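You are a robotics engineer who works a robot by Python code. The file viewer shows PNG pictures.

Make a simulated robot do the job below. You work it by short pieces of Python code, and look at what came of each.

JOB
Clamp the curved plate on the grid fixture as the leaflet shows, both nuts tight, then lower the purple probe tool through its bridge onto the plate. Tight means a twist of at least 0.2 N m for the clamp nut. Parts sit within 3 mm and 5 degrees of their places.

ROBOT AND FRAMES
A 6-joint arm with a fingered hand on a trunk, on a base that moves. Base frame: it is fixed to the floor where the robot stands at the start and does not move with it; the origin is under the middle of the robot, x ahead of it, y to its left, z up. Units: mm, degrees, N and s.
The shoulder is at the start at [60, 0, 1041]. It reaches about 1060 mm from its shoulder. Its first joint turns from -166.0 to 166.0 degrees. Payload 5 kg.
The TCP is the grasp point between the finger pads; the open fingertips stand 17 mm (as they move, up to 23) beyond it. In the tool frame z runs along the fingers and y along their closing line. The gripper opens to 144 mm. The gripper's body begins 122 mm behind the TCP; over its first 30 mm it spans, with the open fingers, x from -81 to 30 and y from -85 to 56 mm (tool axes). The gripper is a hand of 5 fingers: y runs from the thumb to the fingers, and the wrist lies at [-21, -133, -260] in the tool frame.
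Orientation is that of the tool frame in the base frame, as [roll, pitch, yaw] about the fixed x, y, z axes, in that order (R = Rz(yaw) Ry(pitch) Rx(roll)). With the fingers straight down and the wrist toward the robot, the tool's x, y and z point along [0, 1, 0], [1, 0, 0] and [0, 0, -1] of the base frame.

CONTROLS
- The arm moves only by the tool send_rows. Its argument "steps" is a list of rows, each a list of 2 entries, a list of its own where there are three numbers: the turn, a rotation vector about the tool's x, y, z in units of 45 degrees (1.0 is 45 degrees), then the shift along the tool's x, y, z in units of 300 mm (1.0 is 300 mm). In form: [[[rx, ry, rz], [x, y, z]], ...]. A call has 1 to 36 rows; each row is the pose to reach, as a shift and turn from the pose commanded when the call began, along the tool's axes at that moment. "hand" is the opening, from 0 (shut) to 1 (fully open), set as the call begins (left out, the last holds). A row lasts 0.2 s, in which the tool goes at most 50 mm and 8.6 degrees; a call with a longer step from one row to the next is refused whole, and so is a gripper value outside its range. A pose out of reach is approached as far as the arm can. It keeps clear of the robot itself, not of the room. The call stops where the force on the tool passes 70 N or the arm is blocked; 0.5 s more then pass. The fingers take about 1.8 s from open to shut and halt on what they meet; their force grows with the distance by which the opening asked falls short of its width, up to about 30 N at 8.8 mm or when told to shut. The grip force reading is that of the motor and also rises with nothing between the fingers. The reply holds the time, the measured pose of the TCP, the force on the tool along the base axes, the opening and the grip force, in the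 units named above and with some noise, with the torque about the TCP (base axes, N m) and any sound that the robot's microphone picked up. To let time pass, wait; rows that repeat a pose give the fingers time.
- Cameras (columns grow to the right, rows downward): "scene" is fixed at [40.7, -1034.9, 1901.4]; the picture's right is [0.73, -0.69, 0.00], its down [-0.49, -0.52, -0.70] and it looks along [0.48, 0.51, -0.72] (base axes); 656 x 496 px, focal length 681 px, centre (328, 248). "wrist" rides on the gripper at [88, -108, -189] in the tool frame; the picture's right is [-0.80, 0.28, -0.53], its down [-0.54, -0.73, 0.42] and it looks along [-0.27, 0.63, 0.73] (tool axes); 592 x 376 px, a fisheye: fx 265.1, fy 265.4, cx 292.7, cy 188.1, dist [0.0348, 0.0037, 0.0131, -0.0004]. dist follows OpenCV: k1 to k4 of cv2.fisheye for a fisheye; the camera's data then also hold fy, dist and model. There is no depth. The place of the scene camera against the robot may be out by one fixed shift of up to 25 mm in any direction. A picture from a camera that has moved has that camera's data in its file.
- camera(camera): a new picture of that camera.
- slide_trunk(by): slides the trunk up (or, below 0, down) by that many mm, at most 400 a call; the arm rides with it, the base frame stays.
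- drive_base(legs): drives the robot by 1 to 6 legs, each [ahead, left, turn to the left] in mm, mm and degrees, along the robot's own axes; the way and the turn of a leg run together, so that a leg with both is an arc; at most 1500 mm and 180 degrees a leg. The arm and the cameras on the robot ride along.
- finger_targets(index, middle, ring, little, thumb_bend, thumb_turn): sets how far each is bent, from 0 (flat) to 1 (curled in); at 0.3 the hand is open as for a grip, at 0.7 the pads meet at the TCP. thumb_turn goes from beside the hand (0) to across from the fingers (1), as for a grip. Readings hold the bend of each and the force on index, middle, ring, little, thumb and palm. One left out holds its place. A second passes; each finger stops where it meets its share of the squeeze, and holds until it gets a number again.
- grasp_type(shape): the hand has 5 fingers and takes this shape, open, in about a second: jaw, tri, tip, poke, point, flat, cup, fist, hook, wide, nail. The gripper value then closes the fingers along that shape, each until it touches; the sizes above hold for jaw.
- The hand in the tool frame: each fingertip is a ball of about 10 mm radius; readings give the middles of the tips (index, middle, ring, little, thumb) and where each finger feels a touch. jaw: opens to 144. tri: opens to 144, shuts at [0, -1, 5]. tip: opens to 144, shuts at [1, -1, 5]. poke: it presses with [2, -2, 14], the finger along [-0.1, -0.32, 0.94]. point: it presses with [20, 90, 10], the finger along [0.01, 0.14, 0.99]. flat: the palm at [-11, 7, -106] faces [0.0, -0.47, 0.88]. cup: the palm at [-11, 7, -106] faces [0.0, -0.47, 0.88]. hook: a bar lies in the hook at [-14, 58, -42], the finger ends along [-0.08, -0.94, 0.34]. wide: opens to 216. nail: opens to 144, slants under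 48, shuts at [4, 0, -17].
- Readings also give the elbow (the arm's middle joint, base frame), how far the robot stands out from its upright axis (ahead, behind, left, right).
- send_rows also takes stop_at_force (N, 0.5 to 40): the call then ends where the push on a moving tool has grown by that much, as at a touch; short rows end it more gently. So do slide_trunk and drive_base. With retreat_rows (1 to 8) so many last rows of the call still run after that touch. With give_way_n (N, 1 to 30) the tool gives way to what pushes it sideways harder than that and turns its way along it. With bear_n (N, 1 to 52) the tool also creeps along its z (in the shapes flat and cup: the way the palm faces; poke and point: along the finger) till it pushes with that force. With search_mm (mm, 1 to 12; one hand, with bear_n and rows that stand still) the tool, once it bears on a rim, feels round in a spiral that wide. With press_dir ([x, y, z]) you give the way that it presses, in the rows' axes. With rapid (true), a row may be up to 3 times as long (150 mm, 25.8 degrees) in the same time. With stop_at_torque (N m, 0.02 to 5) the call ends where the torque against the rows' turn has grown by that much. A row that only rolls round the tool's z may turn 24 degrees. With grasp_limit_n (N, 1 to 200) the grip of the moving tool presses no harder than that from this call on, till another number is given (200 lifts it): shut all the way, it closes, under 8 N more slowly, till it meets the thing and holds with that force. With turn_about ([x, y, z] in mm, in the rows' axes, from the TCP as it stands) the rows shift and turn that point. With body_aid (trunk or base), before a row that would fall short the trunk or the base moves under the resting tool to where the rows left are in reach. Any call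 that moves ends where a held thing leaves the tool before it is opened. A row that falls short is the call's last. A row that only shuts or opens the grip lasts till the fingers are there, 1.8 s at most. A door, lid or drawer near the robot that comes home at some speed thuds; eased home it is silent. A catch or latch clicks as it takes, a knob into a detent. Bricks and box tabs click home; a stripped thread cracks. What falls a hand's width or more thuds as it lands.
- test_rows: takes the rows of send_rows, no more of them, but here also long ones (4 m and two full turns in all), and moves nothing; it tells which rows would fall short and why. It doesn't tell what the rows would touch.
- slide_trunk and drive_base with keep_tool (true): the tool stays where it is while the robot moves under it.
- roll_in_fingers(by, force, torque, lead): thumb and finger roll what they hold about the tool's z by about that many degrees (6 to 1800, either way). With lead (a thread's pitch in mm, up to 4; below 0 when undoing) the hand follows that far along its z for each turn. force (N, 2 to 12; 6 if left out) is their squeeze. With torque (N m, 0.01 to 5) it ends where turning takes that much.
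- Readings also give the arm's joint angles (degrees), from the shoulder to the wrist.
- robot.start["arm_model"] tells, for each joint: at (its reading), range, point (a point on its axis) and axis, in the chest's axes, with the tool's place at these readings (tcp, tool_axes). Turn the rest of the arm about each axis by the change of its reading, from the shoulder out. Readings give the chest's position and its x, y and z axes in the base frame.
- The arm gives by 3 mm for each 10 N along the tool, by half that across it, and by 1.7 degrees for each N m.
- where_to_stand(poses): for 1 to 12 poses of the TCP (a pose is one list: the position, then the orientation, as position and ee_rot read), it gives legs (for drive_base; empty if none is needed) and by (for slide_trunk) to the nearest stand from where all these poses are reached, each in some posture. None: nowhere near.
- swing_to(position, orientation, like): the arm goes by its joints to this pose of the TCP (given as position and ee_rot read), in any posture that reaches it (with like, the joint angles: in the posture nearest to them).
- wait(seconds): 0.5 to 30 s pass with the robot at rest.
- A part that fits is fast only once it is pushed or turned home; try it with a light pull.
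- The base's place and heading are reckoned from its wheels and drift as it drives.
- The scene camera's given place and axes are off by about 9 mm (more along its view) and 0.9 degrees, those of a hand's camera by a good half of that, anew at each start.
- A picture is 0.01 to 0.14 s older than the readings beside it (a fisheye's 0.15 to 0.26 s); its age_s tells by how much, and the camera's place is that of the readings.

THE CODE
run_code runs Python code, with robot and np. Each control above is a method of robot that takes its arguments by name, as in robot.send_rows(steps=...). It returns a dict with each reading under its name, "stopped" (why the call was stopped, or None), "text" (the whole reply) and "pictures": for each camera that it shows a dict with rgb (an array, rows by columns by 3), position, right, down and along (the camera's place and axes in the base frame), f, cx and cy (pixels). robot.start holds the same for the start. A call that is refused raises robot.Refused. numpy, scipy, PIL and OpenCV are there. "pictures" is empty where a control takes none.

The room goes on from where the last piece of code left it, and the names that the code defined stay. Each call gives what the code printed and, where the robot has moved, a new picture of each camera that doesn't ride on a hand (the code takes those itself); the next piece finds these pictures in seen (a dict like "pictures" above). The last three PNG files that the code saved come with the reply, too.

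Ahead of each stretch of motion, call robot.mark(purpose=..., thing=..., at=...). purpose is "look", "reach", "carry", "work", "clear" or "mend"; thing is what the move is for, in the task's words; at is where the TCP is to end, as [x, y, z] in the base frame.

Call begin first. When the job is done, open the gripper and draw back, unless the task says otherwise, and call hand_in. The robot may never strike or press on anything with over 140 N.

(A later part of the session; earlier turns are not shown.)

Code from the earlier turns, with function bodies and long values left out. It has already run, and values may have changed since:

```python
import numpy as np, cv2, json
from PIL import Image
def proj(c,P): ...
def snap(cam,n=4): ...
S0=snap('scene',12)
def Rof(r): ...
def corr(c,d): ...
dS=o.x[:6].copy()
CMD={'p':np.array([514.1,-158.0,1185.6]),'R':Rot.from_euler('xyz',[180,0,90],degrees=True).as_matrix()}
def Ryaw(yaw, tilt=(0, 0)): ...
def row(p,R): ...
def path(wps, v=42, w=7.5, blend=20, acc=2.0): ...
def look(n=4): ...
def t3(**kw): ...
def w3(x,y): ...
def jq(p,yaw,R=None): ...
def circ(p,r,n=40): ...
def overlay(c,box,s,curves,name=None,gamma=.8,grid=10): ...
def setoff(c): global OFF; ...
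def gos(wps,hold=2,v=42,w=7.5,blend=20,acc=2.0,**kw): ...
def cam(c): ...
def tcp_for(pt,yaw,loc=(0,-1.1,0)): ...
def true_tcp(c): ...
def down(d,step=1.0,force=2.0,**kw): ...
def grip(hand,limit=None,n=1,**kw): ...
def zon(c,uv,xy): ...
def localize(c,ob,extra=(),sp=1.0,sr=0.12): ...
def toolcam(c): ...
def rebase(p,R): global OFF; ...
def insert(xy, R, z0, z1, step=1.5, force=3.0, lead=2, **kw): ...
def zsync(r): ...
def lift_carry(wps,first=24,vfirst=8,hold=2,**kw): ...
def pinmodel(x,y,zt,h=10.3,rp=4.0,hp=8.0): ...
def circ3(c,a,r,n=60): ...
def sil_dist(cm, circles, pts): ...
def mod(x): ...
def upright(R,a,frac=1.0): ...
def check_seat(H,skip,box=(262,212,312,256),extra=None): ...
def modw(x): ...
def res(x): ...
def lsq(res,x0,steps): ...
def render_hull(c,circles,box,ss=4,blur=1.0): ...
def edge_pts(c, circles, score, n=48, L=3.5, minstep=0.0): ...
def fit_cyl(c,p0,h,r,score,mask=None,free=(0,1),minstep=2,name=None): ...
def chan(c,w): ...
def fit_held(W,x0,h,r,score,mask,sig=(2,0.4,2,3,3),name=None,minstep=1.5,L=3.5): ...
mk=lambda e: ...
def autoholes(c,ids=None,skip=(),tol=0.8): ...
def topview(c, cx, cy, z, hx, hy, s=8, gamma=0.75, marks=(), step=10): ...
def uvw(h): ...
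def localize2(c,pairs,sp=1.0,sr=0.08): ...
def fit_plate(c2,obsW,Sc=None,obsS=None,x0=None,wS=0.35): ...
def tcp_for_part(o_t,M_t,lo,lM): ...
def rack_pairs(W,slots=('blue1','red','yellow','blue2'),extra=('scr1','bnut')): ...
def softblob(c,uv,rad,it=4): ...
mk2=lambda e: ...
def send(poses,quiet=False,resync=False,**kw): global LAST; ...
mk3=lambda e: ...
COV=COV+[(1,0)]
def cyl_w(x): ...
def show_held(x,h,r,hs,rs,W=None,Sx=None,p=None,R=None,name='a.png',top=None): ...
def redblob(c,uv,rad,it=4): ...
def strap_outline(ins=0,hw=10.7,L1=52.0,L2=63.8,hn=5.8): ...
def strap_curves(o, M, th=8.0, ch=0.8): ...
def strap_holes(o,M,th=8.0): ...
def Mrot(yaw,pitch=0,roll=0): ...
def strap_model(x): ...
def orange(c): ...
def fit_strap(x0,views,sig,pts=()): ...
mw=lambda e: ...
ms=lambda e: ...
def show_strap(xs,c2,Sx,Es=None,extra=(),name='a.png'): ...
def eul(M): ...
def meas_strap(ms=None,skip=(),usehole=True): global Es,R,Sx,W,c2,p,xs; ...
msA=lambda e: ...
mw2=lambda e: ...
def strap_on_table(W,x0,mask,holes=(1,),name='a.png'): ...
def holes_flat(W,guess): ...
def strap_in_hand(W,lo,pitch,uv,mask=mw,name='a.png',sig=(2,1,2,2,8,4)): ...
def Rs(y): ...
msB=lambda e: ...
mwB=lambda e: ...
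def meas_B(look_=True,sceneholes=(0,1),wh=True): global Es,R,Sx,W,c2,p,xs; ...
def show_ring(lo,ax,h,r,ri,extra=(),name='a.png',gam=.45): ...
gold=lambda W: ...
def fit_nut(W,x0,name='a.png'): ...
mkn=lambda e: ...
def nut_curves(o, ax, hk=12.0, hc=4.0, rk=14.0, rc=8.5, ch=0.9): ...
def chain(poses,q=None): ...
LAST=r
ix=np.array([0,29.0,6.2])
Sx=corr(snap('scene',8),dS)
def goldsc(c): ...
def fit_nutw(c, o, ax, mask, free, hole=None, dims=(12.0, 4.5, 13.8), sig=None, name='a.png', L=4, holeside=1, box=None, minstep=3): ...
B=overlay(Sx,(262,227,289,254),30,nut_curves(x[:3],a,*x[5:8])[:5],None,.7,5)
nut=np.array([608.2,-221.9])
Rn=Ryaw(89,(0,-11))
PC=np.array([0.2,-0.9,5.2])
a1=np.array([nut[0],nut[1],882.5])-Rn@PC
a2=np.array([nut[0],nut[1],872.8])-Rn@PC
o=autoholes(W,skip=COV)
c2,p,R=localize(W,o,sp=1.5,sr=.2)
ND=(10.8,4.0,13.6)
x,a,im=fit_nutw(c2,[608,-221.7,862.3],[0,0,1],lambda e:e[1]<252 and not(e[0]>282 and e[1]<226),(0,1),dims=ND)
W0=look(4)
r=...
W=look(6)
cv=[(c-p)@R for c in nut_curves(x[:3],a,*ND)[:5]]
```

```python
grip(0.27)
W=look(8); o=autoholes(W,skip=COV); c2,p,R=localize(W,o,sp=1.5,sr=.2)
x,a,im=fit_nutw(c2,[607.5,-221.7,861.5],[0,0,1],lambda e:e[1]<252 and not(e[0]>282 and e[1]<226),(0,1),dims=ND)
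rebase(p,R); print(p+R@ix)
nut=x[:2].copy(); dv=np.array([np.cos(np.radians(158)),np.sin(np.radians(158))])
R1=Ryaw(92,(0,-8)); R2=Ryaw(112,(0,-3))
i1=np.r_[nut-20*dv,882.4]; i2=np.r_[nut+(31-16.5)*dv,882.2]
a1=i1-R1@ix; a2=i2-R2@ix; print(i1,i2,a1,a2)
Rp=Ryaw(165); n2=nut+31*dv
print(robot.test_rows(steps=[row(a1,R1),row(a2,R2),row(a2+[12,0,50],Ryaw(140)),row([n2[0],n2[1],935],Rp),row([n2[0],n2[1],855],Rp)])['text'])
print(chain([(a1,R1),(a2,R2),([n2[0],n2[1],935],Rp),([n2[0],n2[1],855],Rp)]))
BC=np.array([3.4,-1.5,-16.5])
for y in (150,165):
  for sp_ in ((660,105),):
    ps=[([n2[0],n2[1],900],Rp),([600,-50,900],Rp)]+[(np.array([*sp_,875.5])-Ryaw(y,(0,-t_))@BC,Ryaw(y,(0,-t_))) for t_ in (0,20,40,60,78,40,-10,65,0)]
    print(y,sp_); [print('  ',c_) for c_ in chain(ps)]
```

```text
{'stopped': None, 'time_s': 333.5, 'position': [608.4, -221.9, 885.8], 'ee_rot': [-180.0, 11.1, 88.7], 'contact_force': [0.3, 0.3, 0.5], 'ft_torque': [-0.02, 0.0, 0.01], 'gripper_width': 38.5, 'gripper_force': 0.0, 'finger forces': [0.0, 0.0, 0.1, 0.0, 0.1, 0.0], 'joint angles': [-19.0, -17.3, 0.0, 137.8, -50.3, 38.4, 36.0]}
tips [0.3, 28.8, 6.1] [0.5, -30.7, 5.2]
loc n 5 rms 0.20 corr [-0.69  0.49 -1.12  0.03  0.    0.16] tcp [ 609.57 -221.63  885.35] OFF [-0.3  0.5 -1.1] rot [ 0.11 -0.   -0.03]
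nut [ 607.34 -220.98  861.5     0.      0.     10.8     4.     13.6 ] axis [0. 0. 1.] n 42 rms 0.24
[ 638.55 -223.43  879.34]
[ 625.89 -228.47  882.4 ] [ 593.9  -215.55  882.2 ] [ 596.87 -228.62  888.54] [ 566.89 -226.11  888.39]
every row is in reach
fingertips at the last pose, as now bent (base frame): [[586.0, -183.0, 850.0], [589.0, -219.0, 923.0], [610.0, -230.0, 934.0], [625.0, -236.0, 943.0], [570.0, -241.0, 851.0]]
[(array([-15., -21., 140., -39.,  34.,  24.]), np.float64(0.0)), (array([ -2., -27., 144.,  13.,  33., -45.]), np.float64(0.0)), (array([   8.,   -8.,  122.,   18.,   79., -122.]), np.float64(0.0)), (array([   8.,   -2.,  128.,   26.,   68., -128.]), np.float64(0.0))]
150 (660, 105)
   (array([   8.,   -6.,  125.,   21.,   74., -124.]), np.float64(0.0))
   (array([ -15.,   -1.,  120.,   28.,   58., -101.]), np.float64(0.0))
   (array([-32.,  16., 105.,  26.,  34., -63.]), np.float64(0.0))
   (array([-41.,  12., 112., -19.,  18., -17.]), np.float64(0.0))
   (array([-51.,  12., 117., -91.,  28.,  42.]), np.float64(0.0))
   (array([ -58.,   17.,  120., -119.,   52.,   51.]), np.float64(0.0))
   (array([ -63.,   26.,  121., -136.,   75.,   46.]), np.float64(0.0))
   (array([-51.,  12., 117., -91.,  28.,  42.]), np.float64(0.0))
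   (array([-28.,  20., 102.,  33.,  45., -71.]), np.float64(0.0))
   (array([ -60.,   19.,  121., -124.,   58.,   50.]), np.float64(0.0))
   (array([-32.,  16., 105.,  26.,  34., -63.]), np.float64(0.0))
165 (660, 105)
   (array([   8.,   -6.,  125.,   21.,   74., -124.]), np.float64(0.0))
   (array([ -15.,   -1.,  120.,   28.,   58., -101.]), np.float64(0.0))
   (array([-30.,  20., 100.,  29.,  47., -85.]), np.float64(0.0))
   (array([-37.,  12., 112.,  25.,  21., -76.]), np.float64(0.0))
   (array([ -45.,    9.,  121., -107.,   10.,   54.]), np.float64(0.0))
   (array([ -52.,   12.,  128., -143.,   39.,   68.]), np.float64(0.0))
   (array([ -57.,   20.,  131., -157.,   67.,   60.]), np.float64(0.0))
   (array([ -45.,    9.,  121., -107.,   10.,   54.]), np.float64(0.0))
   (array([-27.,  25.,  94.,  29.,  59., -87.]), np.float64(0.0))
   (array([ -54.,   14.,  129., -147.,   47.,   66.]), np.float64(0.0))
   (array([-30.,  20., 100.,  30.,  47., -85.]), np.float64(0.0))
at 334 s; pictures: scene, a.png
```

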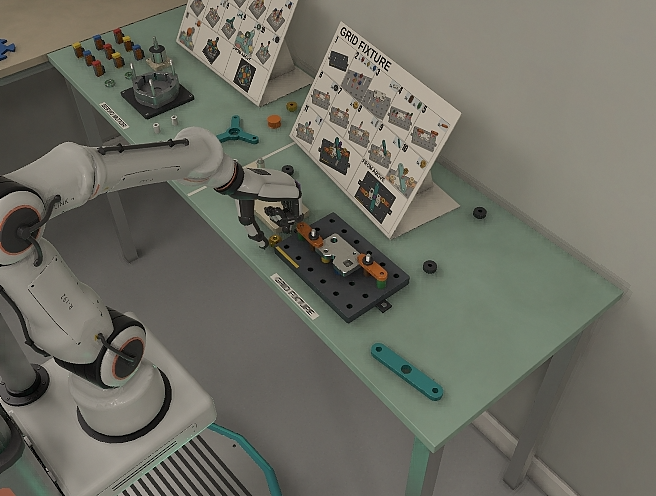

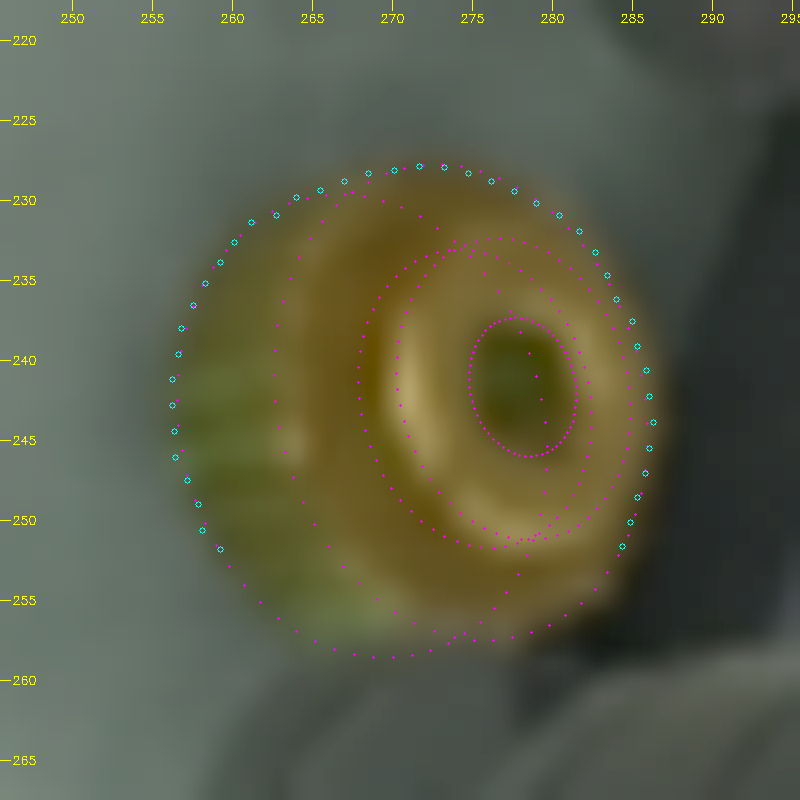

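```python
robot.mark(purpose='mend',thing='first clamp nut',at=list(a2))
r=gos([(a1,R1),(a2,R2)],v=4,w=3,blend=2,hold=2,stop_at_force=8); print(r.get('touch'))
W=look(8); o=autoholes(W,skip=COV); c2,p,R=localize(W,o,sp=1.5,sr=.2); Sx=corr(snap('scene',6),dS)
cv=nut_curves([n2[0],n2[1],861.5],[0,0,1],*ND)[:5]
A=overlay(c2,(230,180,330,280),8,cv,None,.7,10); B=overlay(Sx,(225,200,305,280),10,cv,None,.7,10)
Image.fromarray(np.hstack([A,B])).save('a.png'); print(p+R@np.array(LAST['fingertips'][0]))
```

```text
{'stopped': None, 'time_s': 336.9, 'position': [566.2, -227.6, 889.4], 'ee_rot': [-179.7, 2.9, 112.0], 'contact_force': [0.3, -0.1, 0.3], 'ft_torque': [0.0, -0.03, 0.01], 'gripper_width': 38.5, 'gripper_force': 0.1, 'finger forces': [0.9, 0.0, 0.1, 0.0, 0.0, 0.0], 'joint angles': [-1.1, -26.6, 0.0, 143.9, 12.8, 33.3, -45.8]}
[[2.7, 25.1, 12.9], None, None, None, None]
loc n 6 rms 0.06 corr [-0.29 -0.26  0.74  0.07 -0.01 -0.11] tcp [ 567.47 -226.63  888.16] OFF [ 0.58 -0.52 -0.23] rot [ 0.17 -0.01 -0.08]
[ 595.13 -215.34  881.76]
at 337 s; pictures: scene, a.png
```

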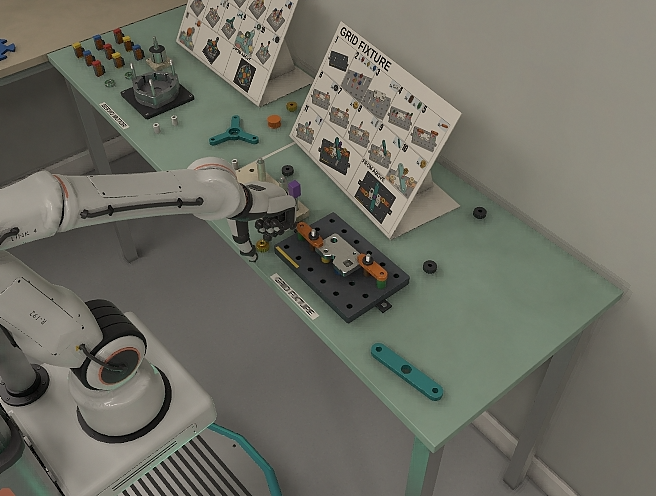

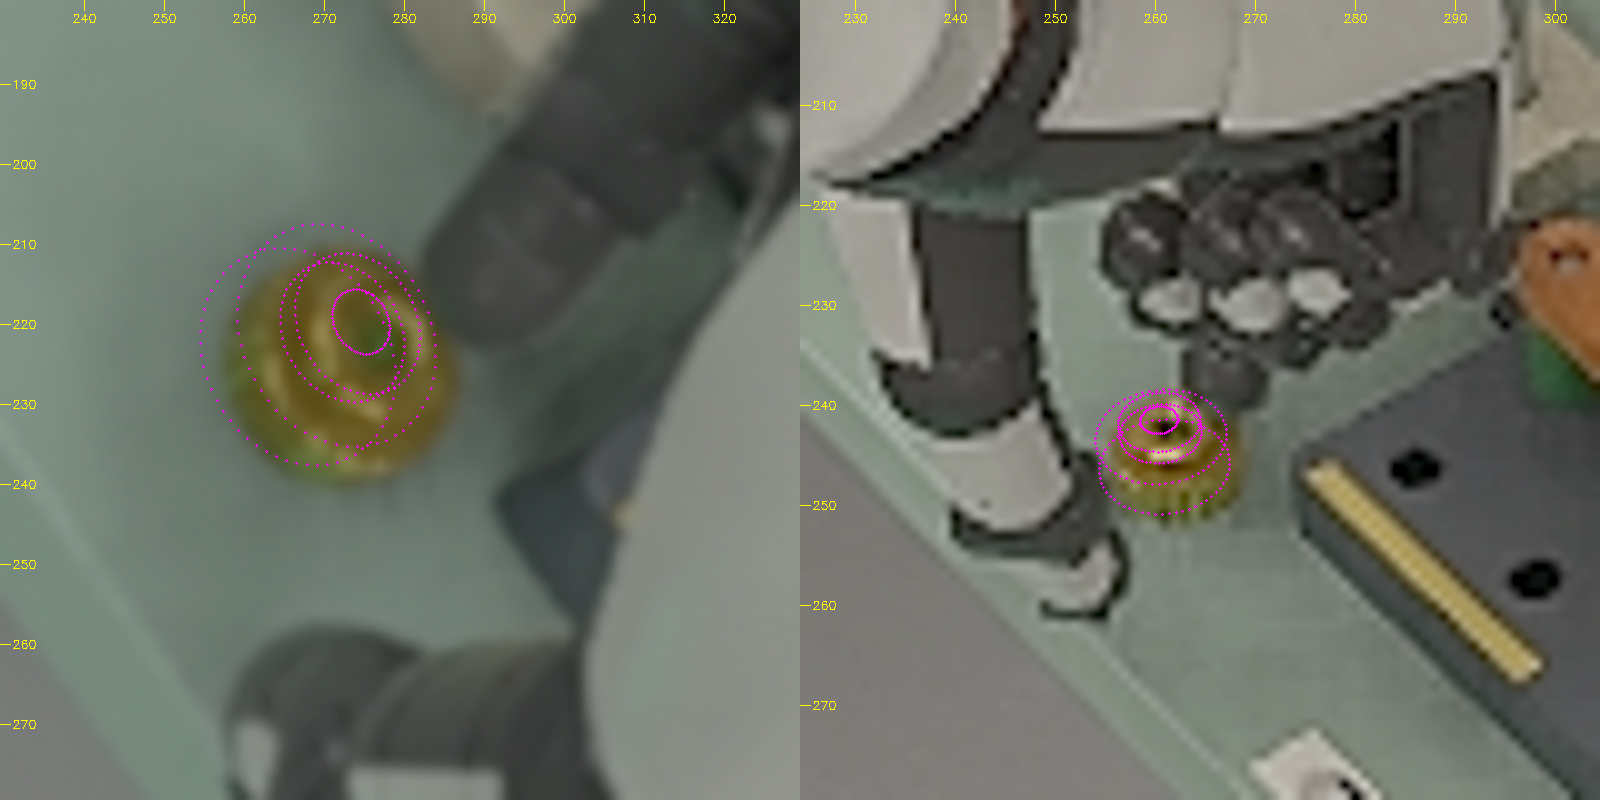

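```python
x,a,im=fit_nutw(c2,[579,-212.5,861.5],[0,0,1],lambda e:not(e[0]>281 and e[1]<225),(0,1),dims=ND,name=None)
rebase(p,R); nut=x[:2].copy(); Rp=Ryaw(160); NC=np.array([3.4,-1.5,0])
tg=np.r_[nut,925]-Rp@NC
robot.mark(purpose='mend',thing='first clamp nut',at=[tg[0],tg[1],855])
gos([(p+[4,2,22],Ryaw(115)),(tg,Rp)],hold=0,blend=10,v=25)
r=robot.grasp_type(shape='nail'); LAST=r
gos([([tg[0],tg[1],884],Rp)],v=7,hold=2,hand=0.27,stop_at_force=4)
W=look(8); o=autoholes(W,skip=COV); c2,p,R=localize(W,o,sp=1.5,sr=.2) if len(o)>2 else (cam(W),*true_tcp(cam(W)))
Image.fromarray(W['rgb']).save('b.png')
x,a,im=fit_nutw(c2,[nut[0],nut[1],861.5],[0,0,1],lambda e:e[1]<247 or e[0]<266,(0,1),dims=ND)
print(p,R.T@(x[:3]-p))
```

```text
nut [ 579.32 -213.26  861.5     0.      0.     10.8     4.     13.6 ] axis [0. 0. 1.] n 53 rms 0.35
{'stopped': None, 'time_s': 339.2, 'position': [581.5, -214.2, 925.6], 'ee_rot': [-179.8, -0.2, 159.9], 'contact_force': [0.7, 0.3, 0.2], 'ft_torque': [0.04, -0.02, -0.02], 'gripper_width': 37.8, 'gripper_force': 0.1, 'finger forces': [0.0, 0.0, 0.0, 0.1, 0.0, 0.0], 'joint angles': [8.7, -8.6, 0.0, 123.9, 20.2, 74.7, -118.1]}
{'stopped': None, 'time_s': 342.6, 'position': [583.2, -214.2, 885.0], 'ee_rot': [-179.9, -0.1, 159.7], 'contact_force': [-0.8, -0.2, 0.1], 'ft_torque': [0.01, 0.02, -0.01], 'gripper_width': 38.9, 'gripper_force': 0.1, 'finger forces': [0.0, 0.0, 0.0, 0.1, 0.0, 0.0], 'joint angles': [8.8, -5.7, 0.0, 127.2, 24.6, 69.0, -121.0]}
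loc n 3 rms 0.04 corr [-0.17 -0.61  2.09  0.11 -0.05  0.09] tcp [ 584.31 -211.39  884.06] OFF [1.28 1.62 0.06] rot [-0.07  0.14  0.05]
nut [ 579.36 -213.29  861.5     0.      0.     10.8     4.     13.6 ] axis [0. 0. 1.] n 43 rms 0.25
[ 584.31 -211.39  884.06] [ 3.95 -3.52 22.57]
at 343 s; pictures: scene, b.png, a.png
```

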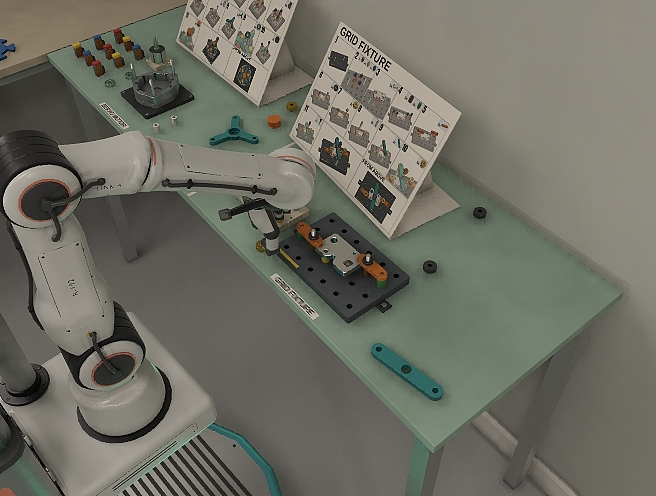

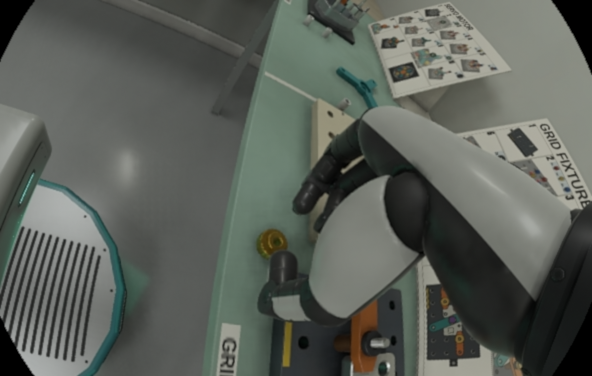

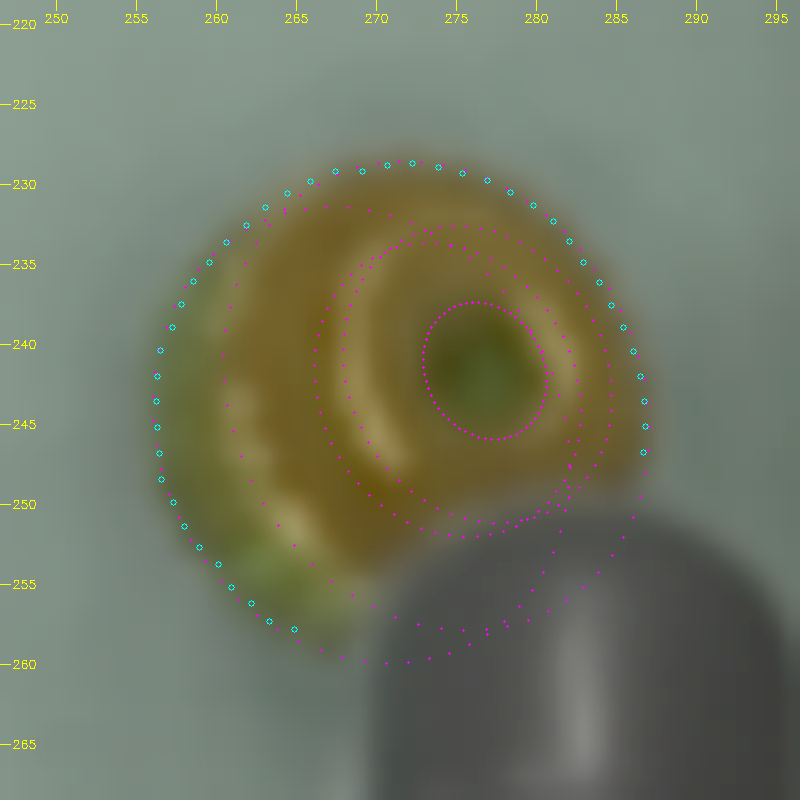

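```python
rebase(p,R); nut=x[:2].copy(); Rp=Ryaw(160,(-0.8,0))
tg=np.r_[nut,873.5]-Rp@np.array([3.4,-1.5,-16.5])
r=gos([(tg+[0,0,16],Rp),(tg,Rp)],v=7,blend=5,hold=0,stop_at_force=3); print(r.get('touch'))
r=send([(CMD['p'].copy(),CMD['R'])]*4,bear_n=3); print(r.get('touch'),r['fingertips'])
W=look(8); cc=cam(W); p,R=true_tcp(cc)
x,a,im=fit_nutw(cc,[nut[0],nut[1],p[2]+6.0],[0,0,1],lambda e:e[1]<246 or e[0]<272,(0,1),dims=ND)
print(p,R.T@(x[:3]+[0,0,10]-p))
```

```text
{'stopped': None, 'time_s': 344.3, 'position': [581.2, -216.9, 859.1], 'ee_rot': [179.2, 0.2, 159.9], 'contact_force': [-0.3, 0.1, -0.6], 'ft_torque': [-0.01, -0.03, -0.02], 'gripper_width': 38.9, 'gripper_force': 0.1, 'finger forces': [0.0, 0.0, 0.0, 0.1, 0.1, 0.0], 'joint angles': [9.7, -3.8, 0.0, 129.7, 28.5, 65.8, -125.1]}
None
{'stopped': None, 'time_s': 345.4, 'position': [581.9, -215.2, 854.4], 'ee_rot': [179.2, 0.2, 159.9], 'contact_force': [-0.4, 0.5, 1.2], 'ft_torque': [0.0, 0.02, 0.0], 'gripper_width': 39.3, 'gripper_force': 0.1, 'finger forces': [1.3, 0.0, 0.0, 0.0, 0.0, 0.0], 'joint angles': [9.6, -3.3, 0.0, 129.9, 29.1, 65.2, -125.4]}
[[7.9, 24.2, -5.4], None, None, None, None] [[3.1, 28.6, -16.3], [-12.6, -4.9, -66.8], [-35.0, -10.6, -78.1], [-50.8, -12.3, -87.9], [2.4, -31.1, -16.9]]
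nut [ 580.45 -213.32  859.66    0.      0.     10.8     4.     13.6 ] axis [0. 0. 1.] n 47 rms 0.20
[ 583.62 -214.19  853.66] [  3.21  -0.02 -16.01]
at 345 s; pictures: scene, a.png
```

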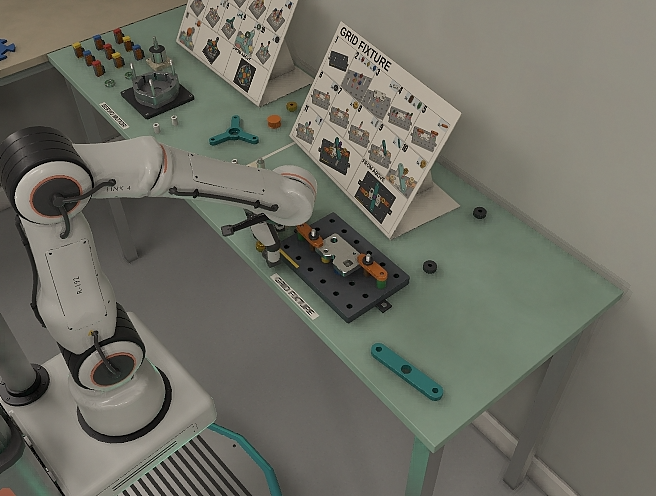

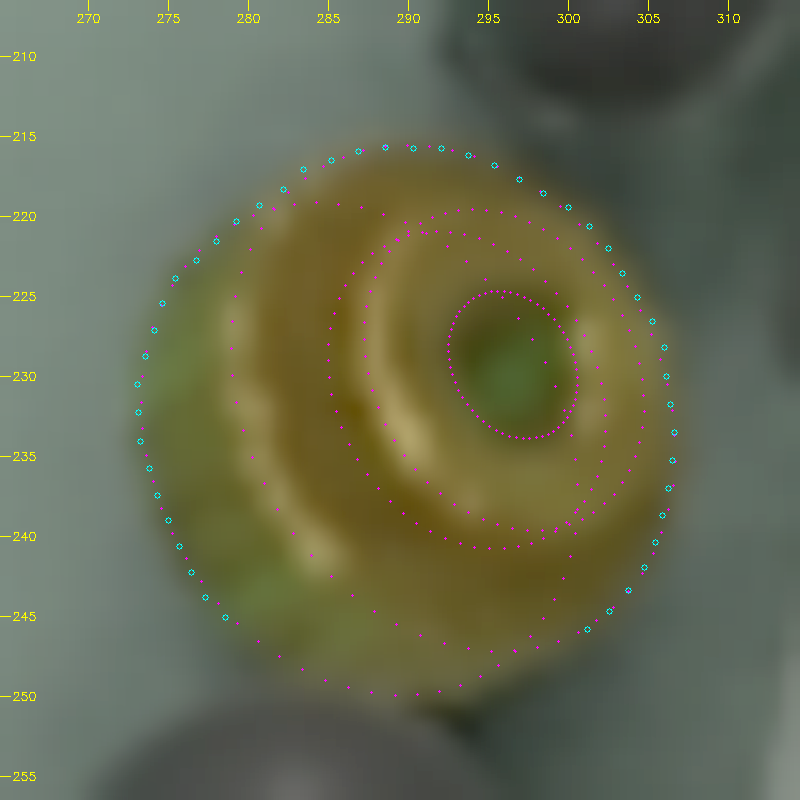

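```python
p[2]=855.0; rebase(p,R)
r=send([(CMD['p'].copy(),CMD['R'])]*5,hand=0,grasp_limit_n=5,bear_n=3); print(r['fingertips'][0],r['fingertips'][4],r.get('touch'))
W0=look(4)
if min(r['finger forces'][4],r['finger forces'][0])>2:
    p0=CMD['p'].copy()
    r=send([(p0+[0,0,z],CMD['R']) for z in (2,6,10,10)])
    print(r['fingertips'][0],r['fingertips'][4],r.get('touch'))
W=look(6)
cv=nut_curves([3.2,-1.0,-6.0],[0,0,-1],*ND)[:5]
Image.fromarray(np.hstack([overlay(toolcam(w),(264,208,314,258),16,cv,None,.6) for w in (W0,W)])).save('a.png')
s0=corr(S0,dS); Image.fromarray(topview(s0,690,130,863,150,170,s=3,step=20)).save('b.png')
```

```text
{'stopped': None, 'time_s': 348.4, 'position': [580.7, -216.1, 852.8], 'ee_rot': [179.2, 0.2, 159.9], 'contact_force': [0.1, 0.9, 2.0], 'ft_torque': [0.07, 0.01, -0.05], 'gripper_width': 23.0, 'gripper_force': 5.2, 'finger forces': [6.1, 0.0, 0.0, 0.0, 4.3, 0.0], 'joint angles': [9.7, -3.3, 0.0, 130.0, 29.1, 65.3, -125.5]}
[4.3, 19.9, -16.6] [4.0, -23.6, -17.8] [[5.1, 12.4, -13.6], None, None, None, [3.6, -15.3, -16.5]]
{'stopped': None, 'time_s': 349.4, 'position': [582.0, -216.3, 862.9], 'ee_rot': [179.2, 0.3, 159.8], 'contact_force': [0.9, 0.1, -1.1], 'ft_torque': [-0.01, -0.01, 0.01], 'gripper_width': 22.7, 'gripper_force': 5.1, 'finger forces': [4.0, 0.0, 0.0, 0.0, 4.0, 0.0], 'joint angles': [9.6, -4.2, 0.0, 129.4, 28.0, 66.4, -124.7]}
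[3.9, 20.1, -15.8] [4.0, -23.6, -17.8] [[3.2, 11.8, -15.6], None, None, None, [3.7, -15.9, -16.2]]
at 349 s; pictures: scene, a.png, b.png
```

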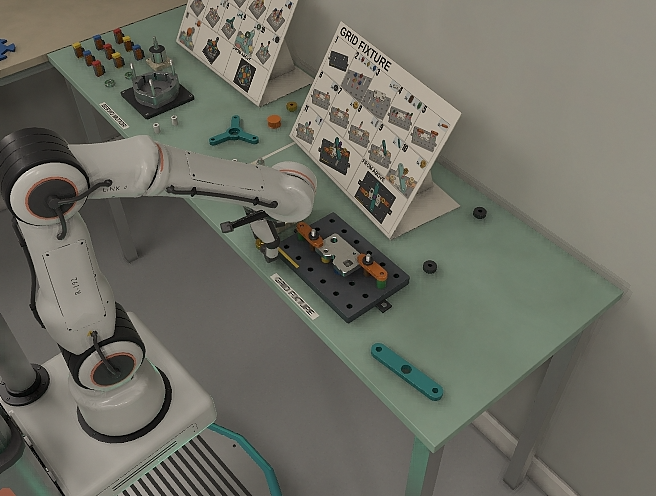

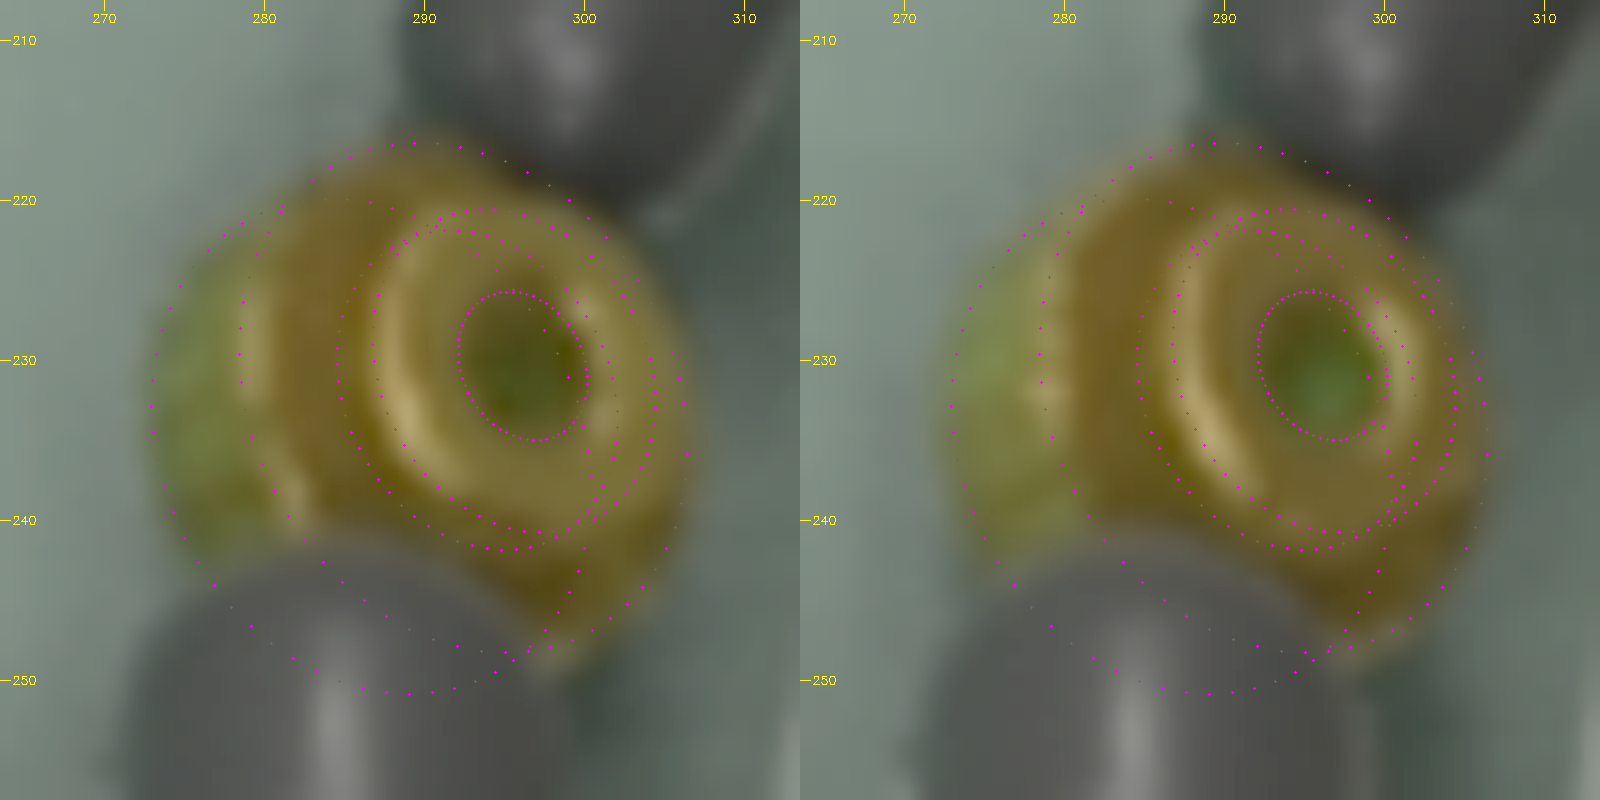

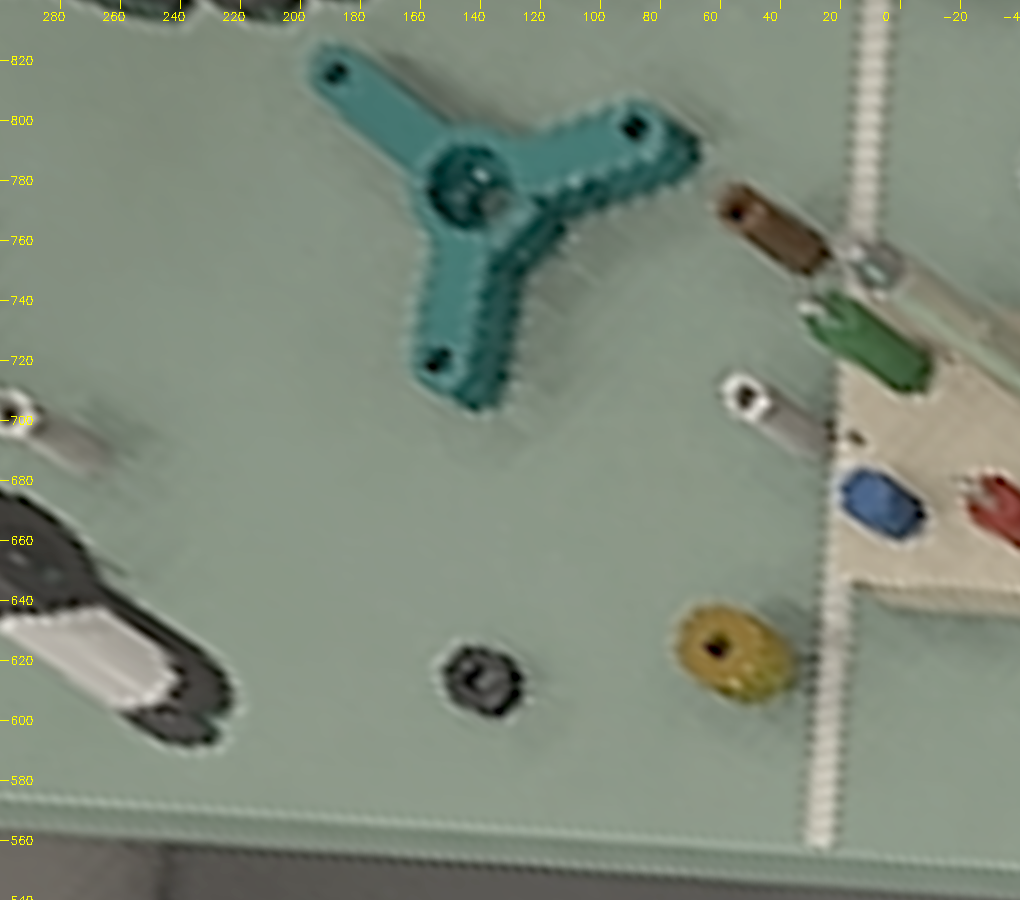

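```python
BC=np.array([3.4,-1.5,-16.3]); YF=140; SP=np.array([640,115.])
def pose_at(c,yaw,t): Rr=Ryaw(yaw,(0,-t)); return (np.array(c,float)-Rr@BC,Rr)
wps=[pose_at([588,-110,884],155,0),pose_at([604,30,886],146,8),pose_at([632,100,888],YF,35),pose_at([*SP,887],YF,60),pose_at([*SP,884],YF,79)]
for c_ in chain(wps+[pose_at([*SP,875],YF,t) for t in (79,50,30,20,10,-8,68,0)]): print(c_)
t_=robot.test_rows(steps=[row(*w) for w in wps]+[row(*pose_at([*SP,872],YF,80))])['text']; print(t_)
Rr=wps[-1][1]; print('camera',wps[-1][0]+Rr@np.array([88,-108,-189]),'wrist',wps[-1][0]+Rr@np.array([-21,-133,-260]))
print(len(path(wps,v=28,w=4,blend=20,acc=2.5)))
```

```text
(array([  -8.,   -5.,  129.,   33.,   51., -102.]), np.float64(0.0))
(array([-33.,  -1., 124.,  16.,  24., -50.]), np.float64(0.0))
(array([-54.,  10., 116., -78.,  37.,  36.]), np.float64(0.0))
(array([ -64.,   21.,  113., -108.,   64.,   40.]), np.float64(0.0))
(array([ -68.,   30.,  112., -125.,   84.,   35.]), np.float64(0.0))
(array([ -68.,   31.,  112., -125.,   84.,   36.]), np.float64(0.0))
(array([-60.,  18., 114., -99.,  53.,  43.]), np.float64(0.0))
(array([-52.,  13., 113., -71.,  33.,  34.]), np.float64(0.0))
(array([-47.,  11., 112., -47.,  25.,  18.]), np.float64(0.0))
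(array([-42.,  12., 111., -15.,  22., -10.]), np.float64(0.0))
(array([-33.,  14., 109.,  29.,  32., -52.]), np.float64(0.0))
(array([ -66.,   26.,  113., -116.,   72.,   40.]), np.float64(0.0))
(array([-37.,  13., 110.,  14.,  26., -37.]), np.float64(0.0))
every row is in reach
fingertips at the last pose, as now bent (base frame): [[652.0, 130.0, 868.0], [589.0, 151.0, 895.0], [583.0, 152.0, 921.0], [579.0, 153.0, 938.0], [622.0, 97.0, 869.0]]
camera [429.31 152.76 833.91] wrist [375.78 165.04 954.45]
30
at 349 s; pictures: scene
```

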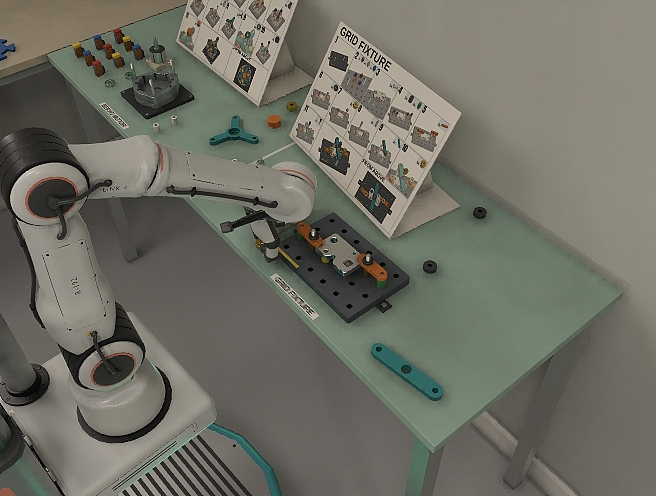

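```python
robot.mark(purpose='mend',thing='first clamp nut',at=list(pose_at([*SP,875],YF,79)[0]))
r=gos(wps,v=28,w=4,blend=20,acc=2.5,hand=0,grasp_limit_n=6); print(r.get('touch'),r['fingertips'][0],r['fingertips'][4])
W=look(6); cc=cam(W); p,R=true_tcp(cc); print(p,p+R@BC); Sx=corr(snap('scene',8),dS)
Image.fromarray(W['rgb']).save('b.png')
A=overlay(toolcam(W),(264,208,314,258),16,cv,None,.6)
u=proj(Sx,p+R@BC)[0].astype(int); B=overlay(Sx,(u[0]-40,u[1]-45,u[0]+40,u[1]+35),10,[c@R.T+p for c in cv[:2]],None,.7)
Image.fromarray(np.hstack([A,B])).save('a.png')
```

```text
{'stopped': None, 'time_s': 356.5, 'position': [651.9, 103.2, 880.5], 'ee_rot': [-179.0, 79.0, 140.7], 'contact_force': [-0.6, 0.1, -0.4], 'ft_torque': [-0.01, 0.01, -0.02], 'gripper_width': 20.6, 'gripper_force': 6.3, 'finger forces': [4.8, 0.1, 0.0, 0.0, 4.6, 0.1], 'joint angles': [-67.6, 30.0, 0.0, 113.0, -125.0, 84.5, 35.5]}
[[3.0, 12.0, -15.2], None, None, None, [4.6, -15.6, -15.0]] [3.7, 18.4, -16.1] [2.6, -24.6, -18.5]
[651.01 106.14 880.65] [637.31 115.71 880.42]
at 357 s; pictures: scene, b.png, a.png
```

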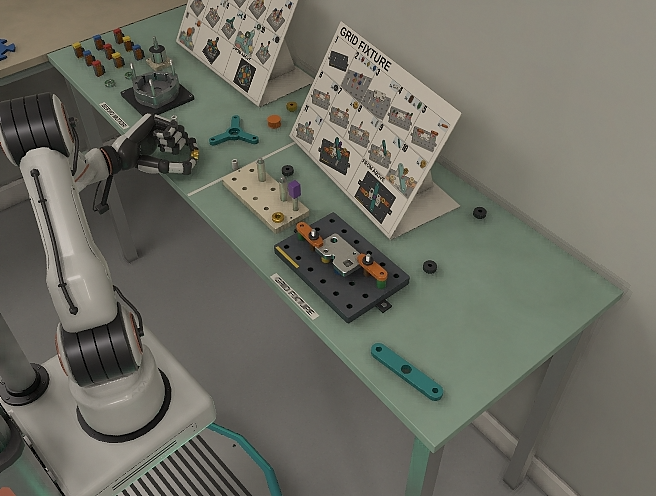

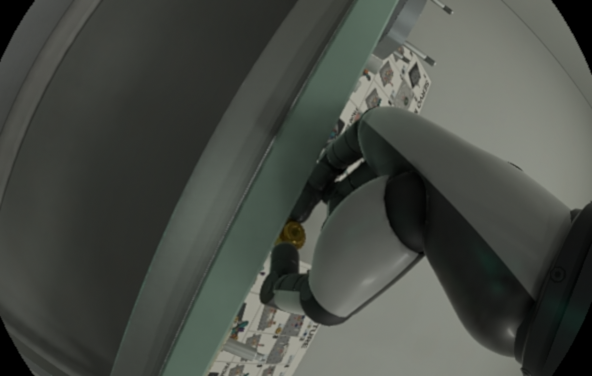

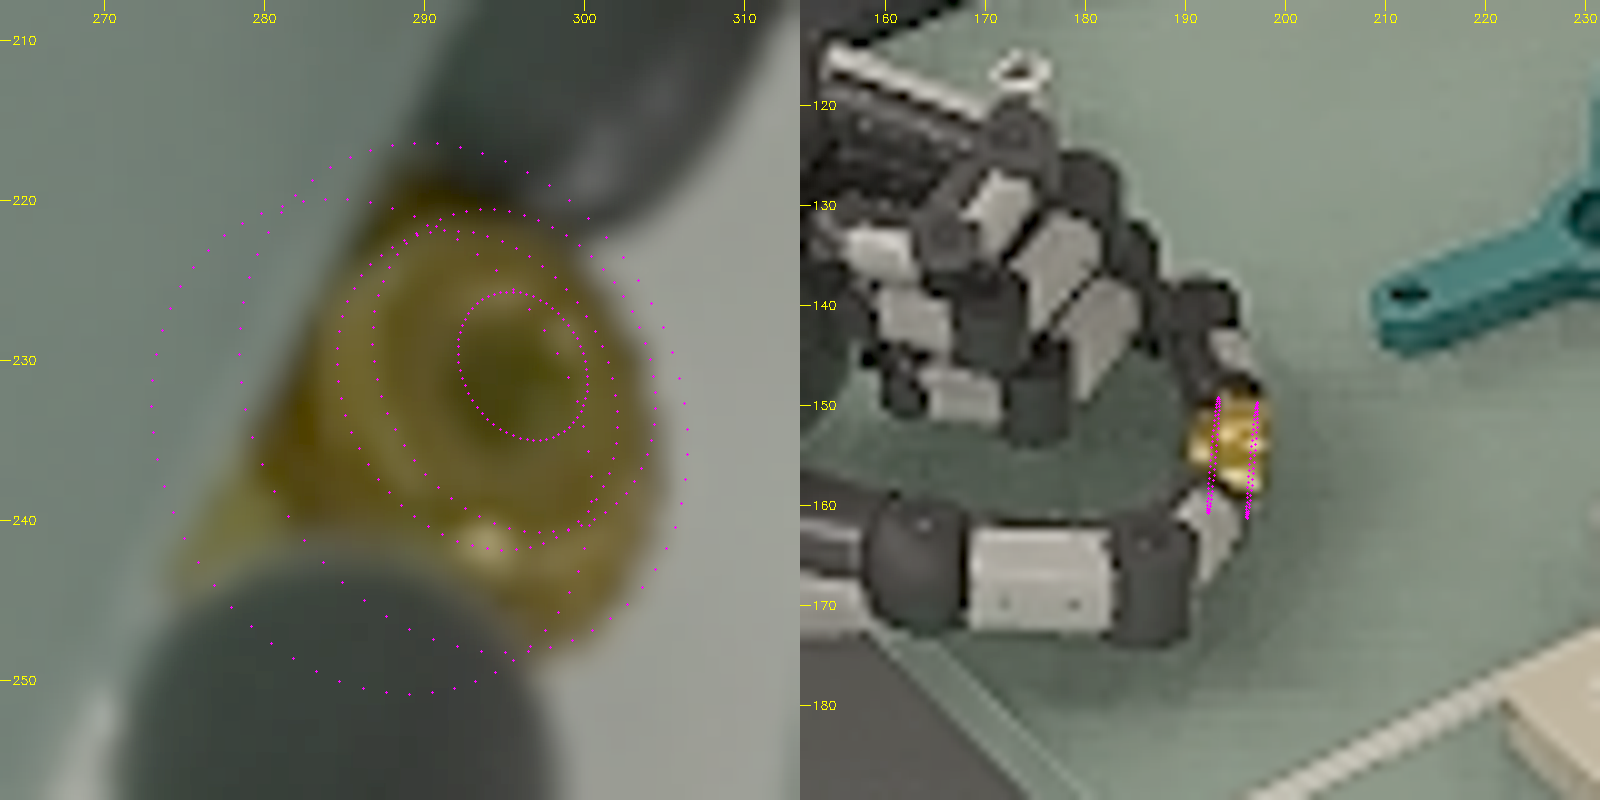

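```python
rebase(p,R)
Rr=Ryaw(YF,(0,-82)); c0=p+R@BC; tg=c0-Rr@BC
r=insert(tg[:2],Rr,tg[2]-1.5,tg[2]-9,step=1.0,force=2.0,lead=2)
W=look(6); cc=cam(W); p,R=true_tcp(cc); print(p,p+R@BC); Sx=corr(snap('scene',8),dS)
A=overlay(toolcam(W),(264,208,314,258),16,cv,None,.6)
u=proj(Sx,p+R@BC)[0].astype(int); B=overlay(Sx,(u[0]-20,u[1]-20,u[0]+20,u[1]+20),20,[c@R.T+p for c in cv[:4]],None,.7)
Image.fromarray(np.hstack([A,B])).save('a.png')
```

```text
{'stopped': "stopped in row 10: the force on the tool changed by as much as was asked; the commanded pose now lies on the row's line, as far along as the tool got", 'time_s': 359.1, 'position': [652.5, 103.5, 875.1], 'ee_rot': [179.4, 81.9, 139.6], 'contact_force': [-0.3, 0.6, 0.8], 'ft_torque': [-0.01, 0.05, 0.0], 'gripper_width': 20.0, 'gripper_force': 6.0, 'finger forces': [5.7, 0.0, 0.0, 0.0, 5.3, 0.1], 'joint angles': [-67.9, 32.5, 0.0, 112.8, -128.2, 87.7, 35.4]}
tips [3.7, 18.4, -16.1] [3.5, -24.6, -16.5] [[2.4, 10.5, -16.2], None, None, None, [4.2, -15.8, -15.5]]
[650.83 105.44 874.97] [637.12 114.95 873.89]
at 359 s; pictures: scene, a.png
```

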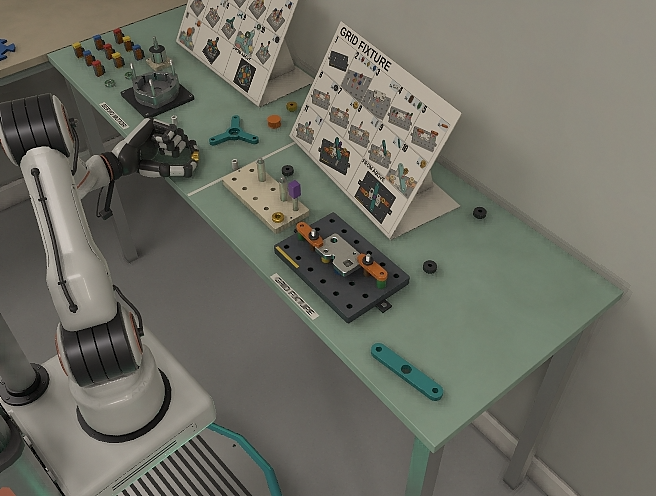

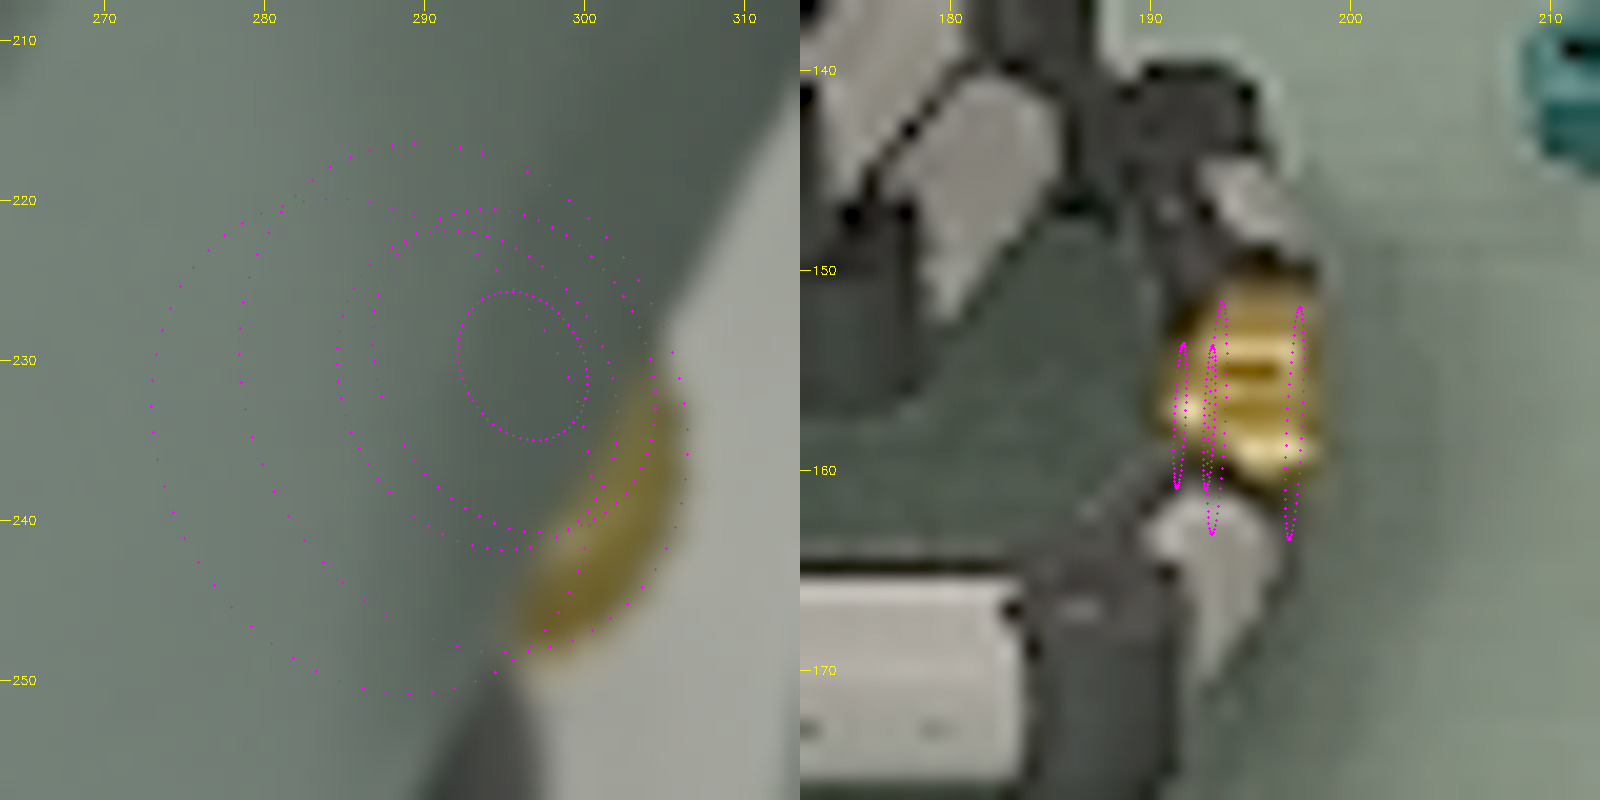

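```python
rebase(p,R)
grip(0.25)
W=look(6); cc=cam(W); p,R=true_tcp(cc); print(p,p+R@BC); Sx=corr(snap('scene',8),dS)
A=overlay(toolcam(W),(264,208,314,258),16,cv,None,.6)
u=proj(Sx,p+R@BC)[0].astype(int); B=overlay(Sx,(u[0]-20,u[1]-20,u[0]+20,u[1]+20),20,[c@R.T+p for c in cv[:4]],None,.7)
Image.fromarray(np.hstack([A,B])).save('a.png')
```

```text
{'stopped': None, 'time_s': 360.8, 'position': [652.6, 103.3, 874.9], 'ee_rot': [-179.9, 81.9, 140.3], 'contact_force': [0.6, -1.3, -0.5], 'ft_torque': [0.0, 0.0, -0.01], 'gripper_width': 36.4, 'gripper_force': 0.1, 'finger forces': [0.0, 0.1, 0.1, 0.0, 0.0, 0.0], 'joint angles': [-67.9, 32.5, 0.0, 112.8, -128.2, 87.7, 35.4]}
tips [3.0, 28.7, -15.9] [3.8, -30.2, -17.5]
[650.93 105.22 874.76] [637.22 114.73 873.67]
at 361 s; pictures: scene, a.png
```

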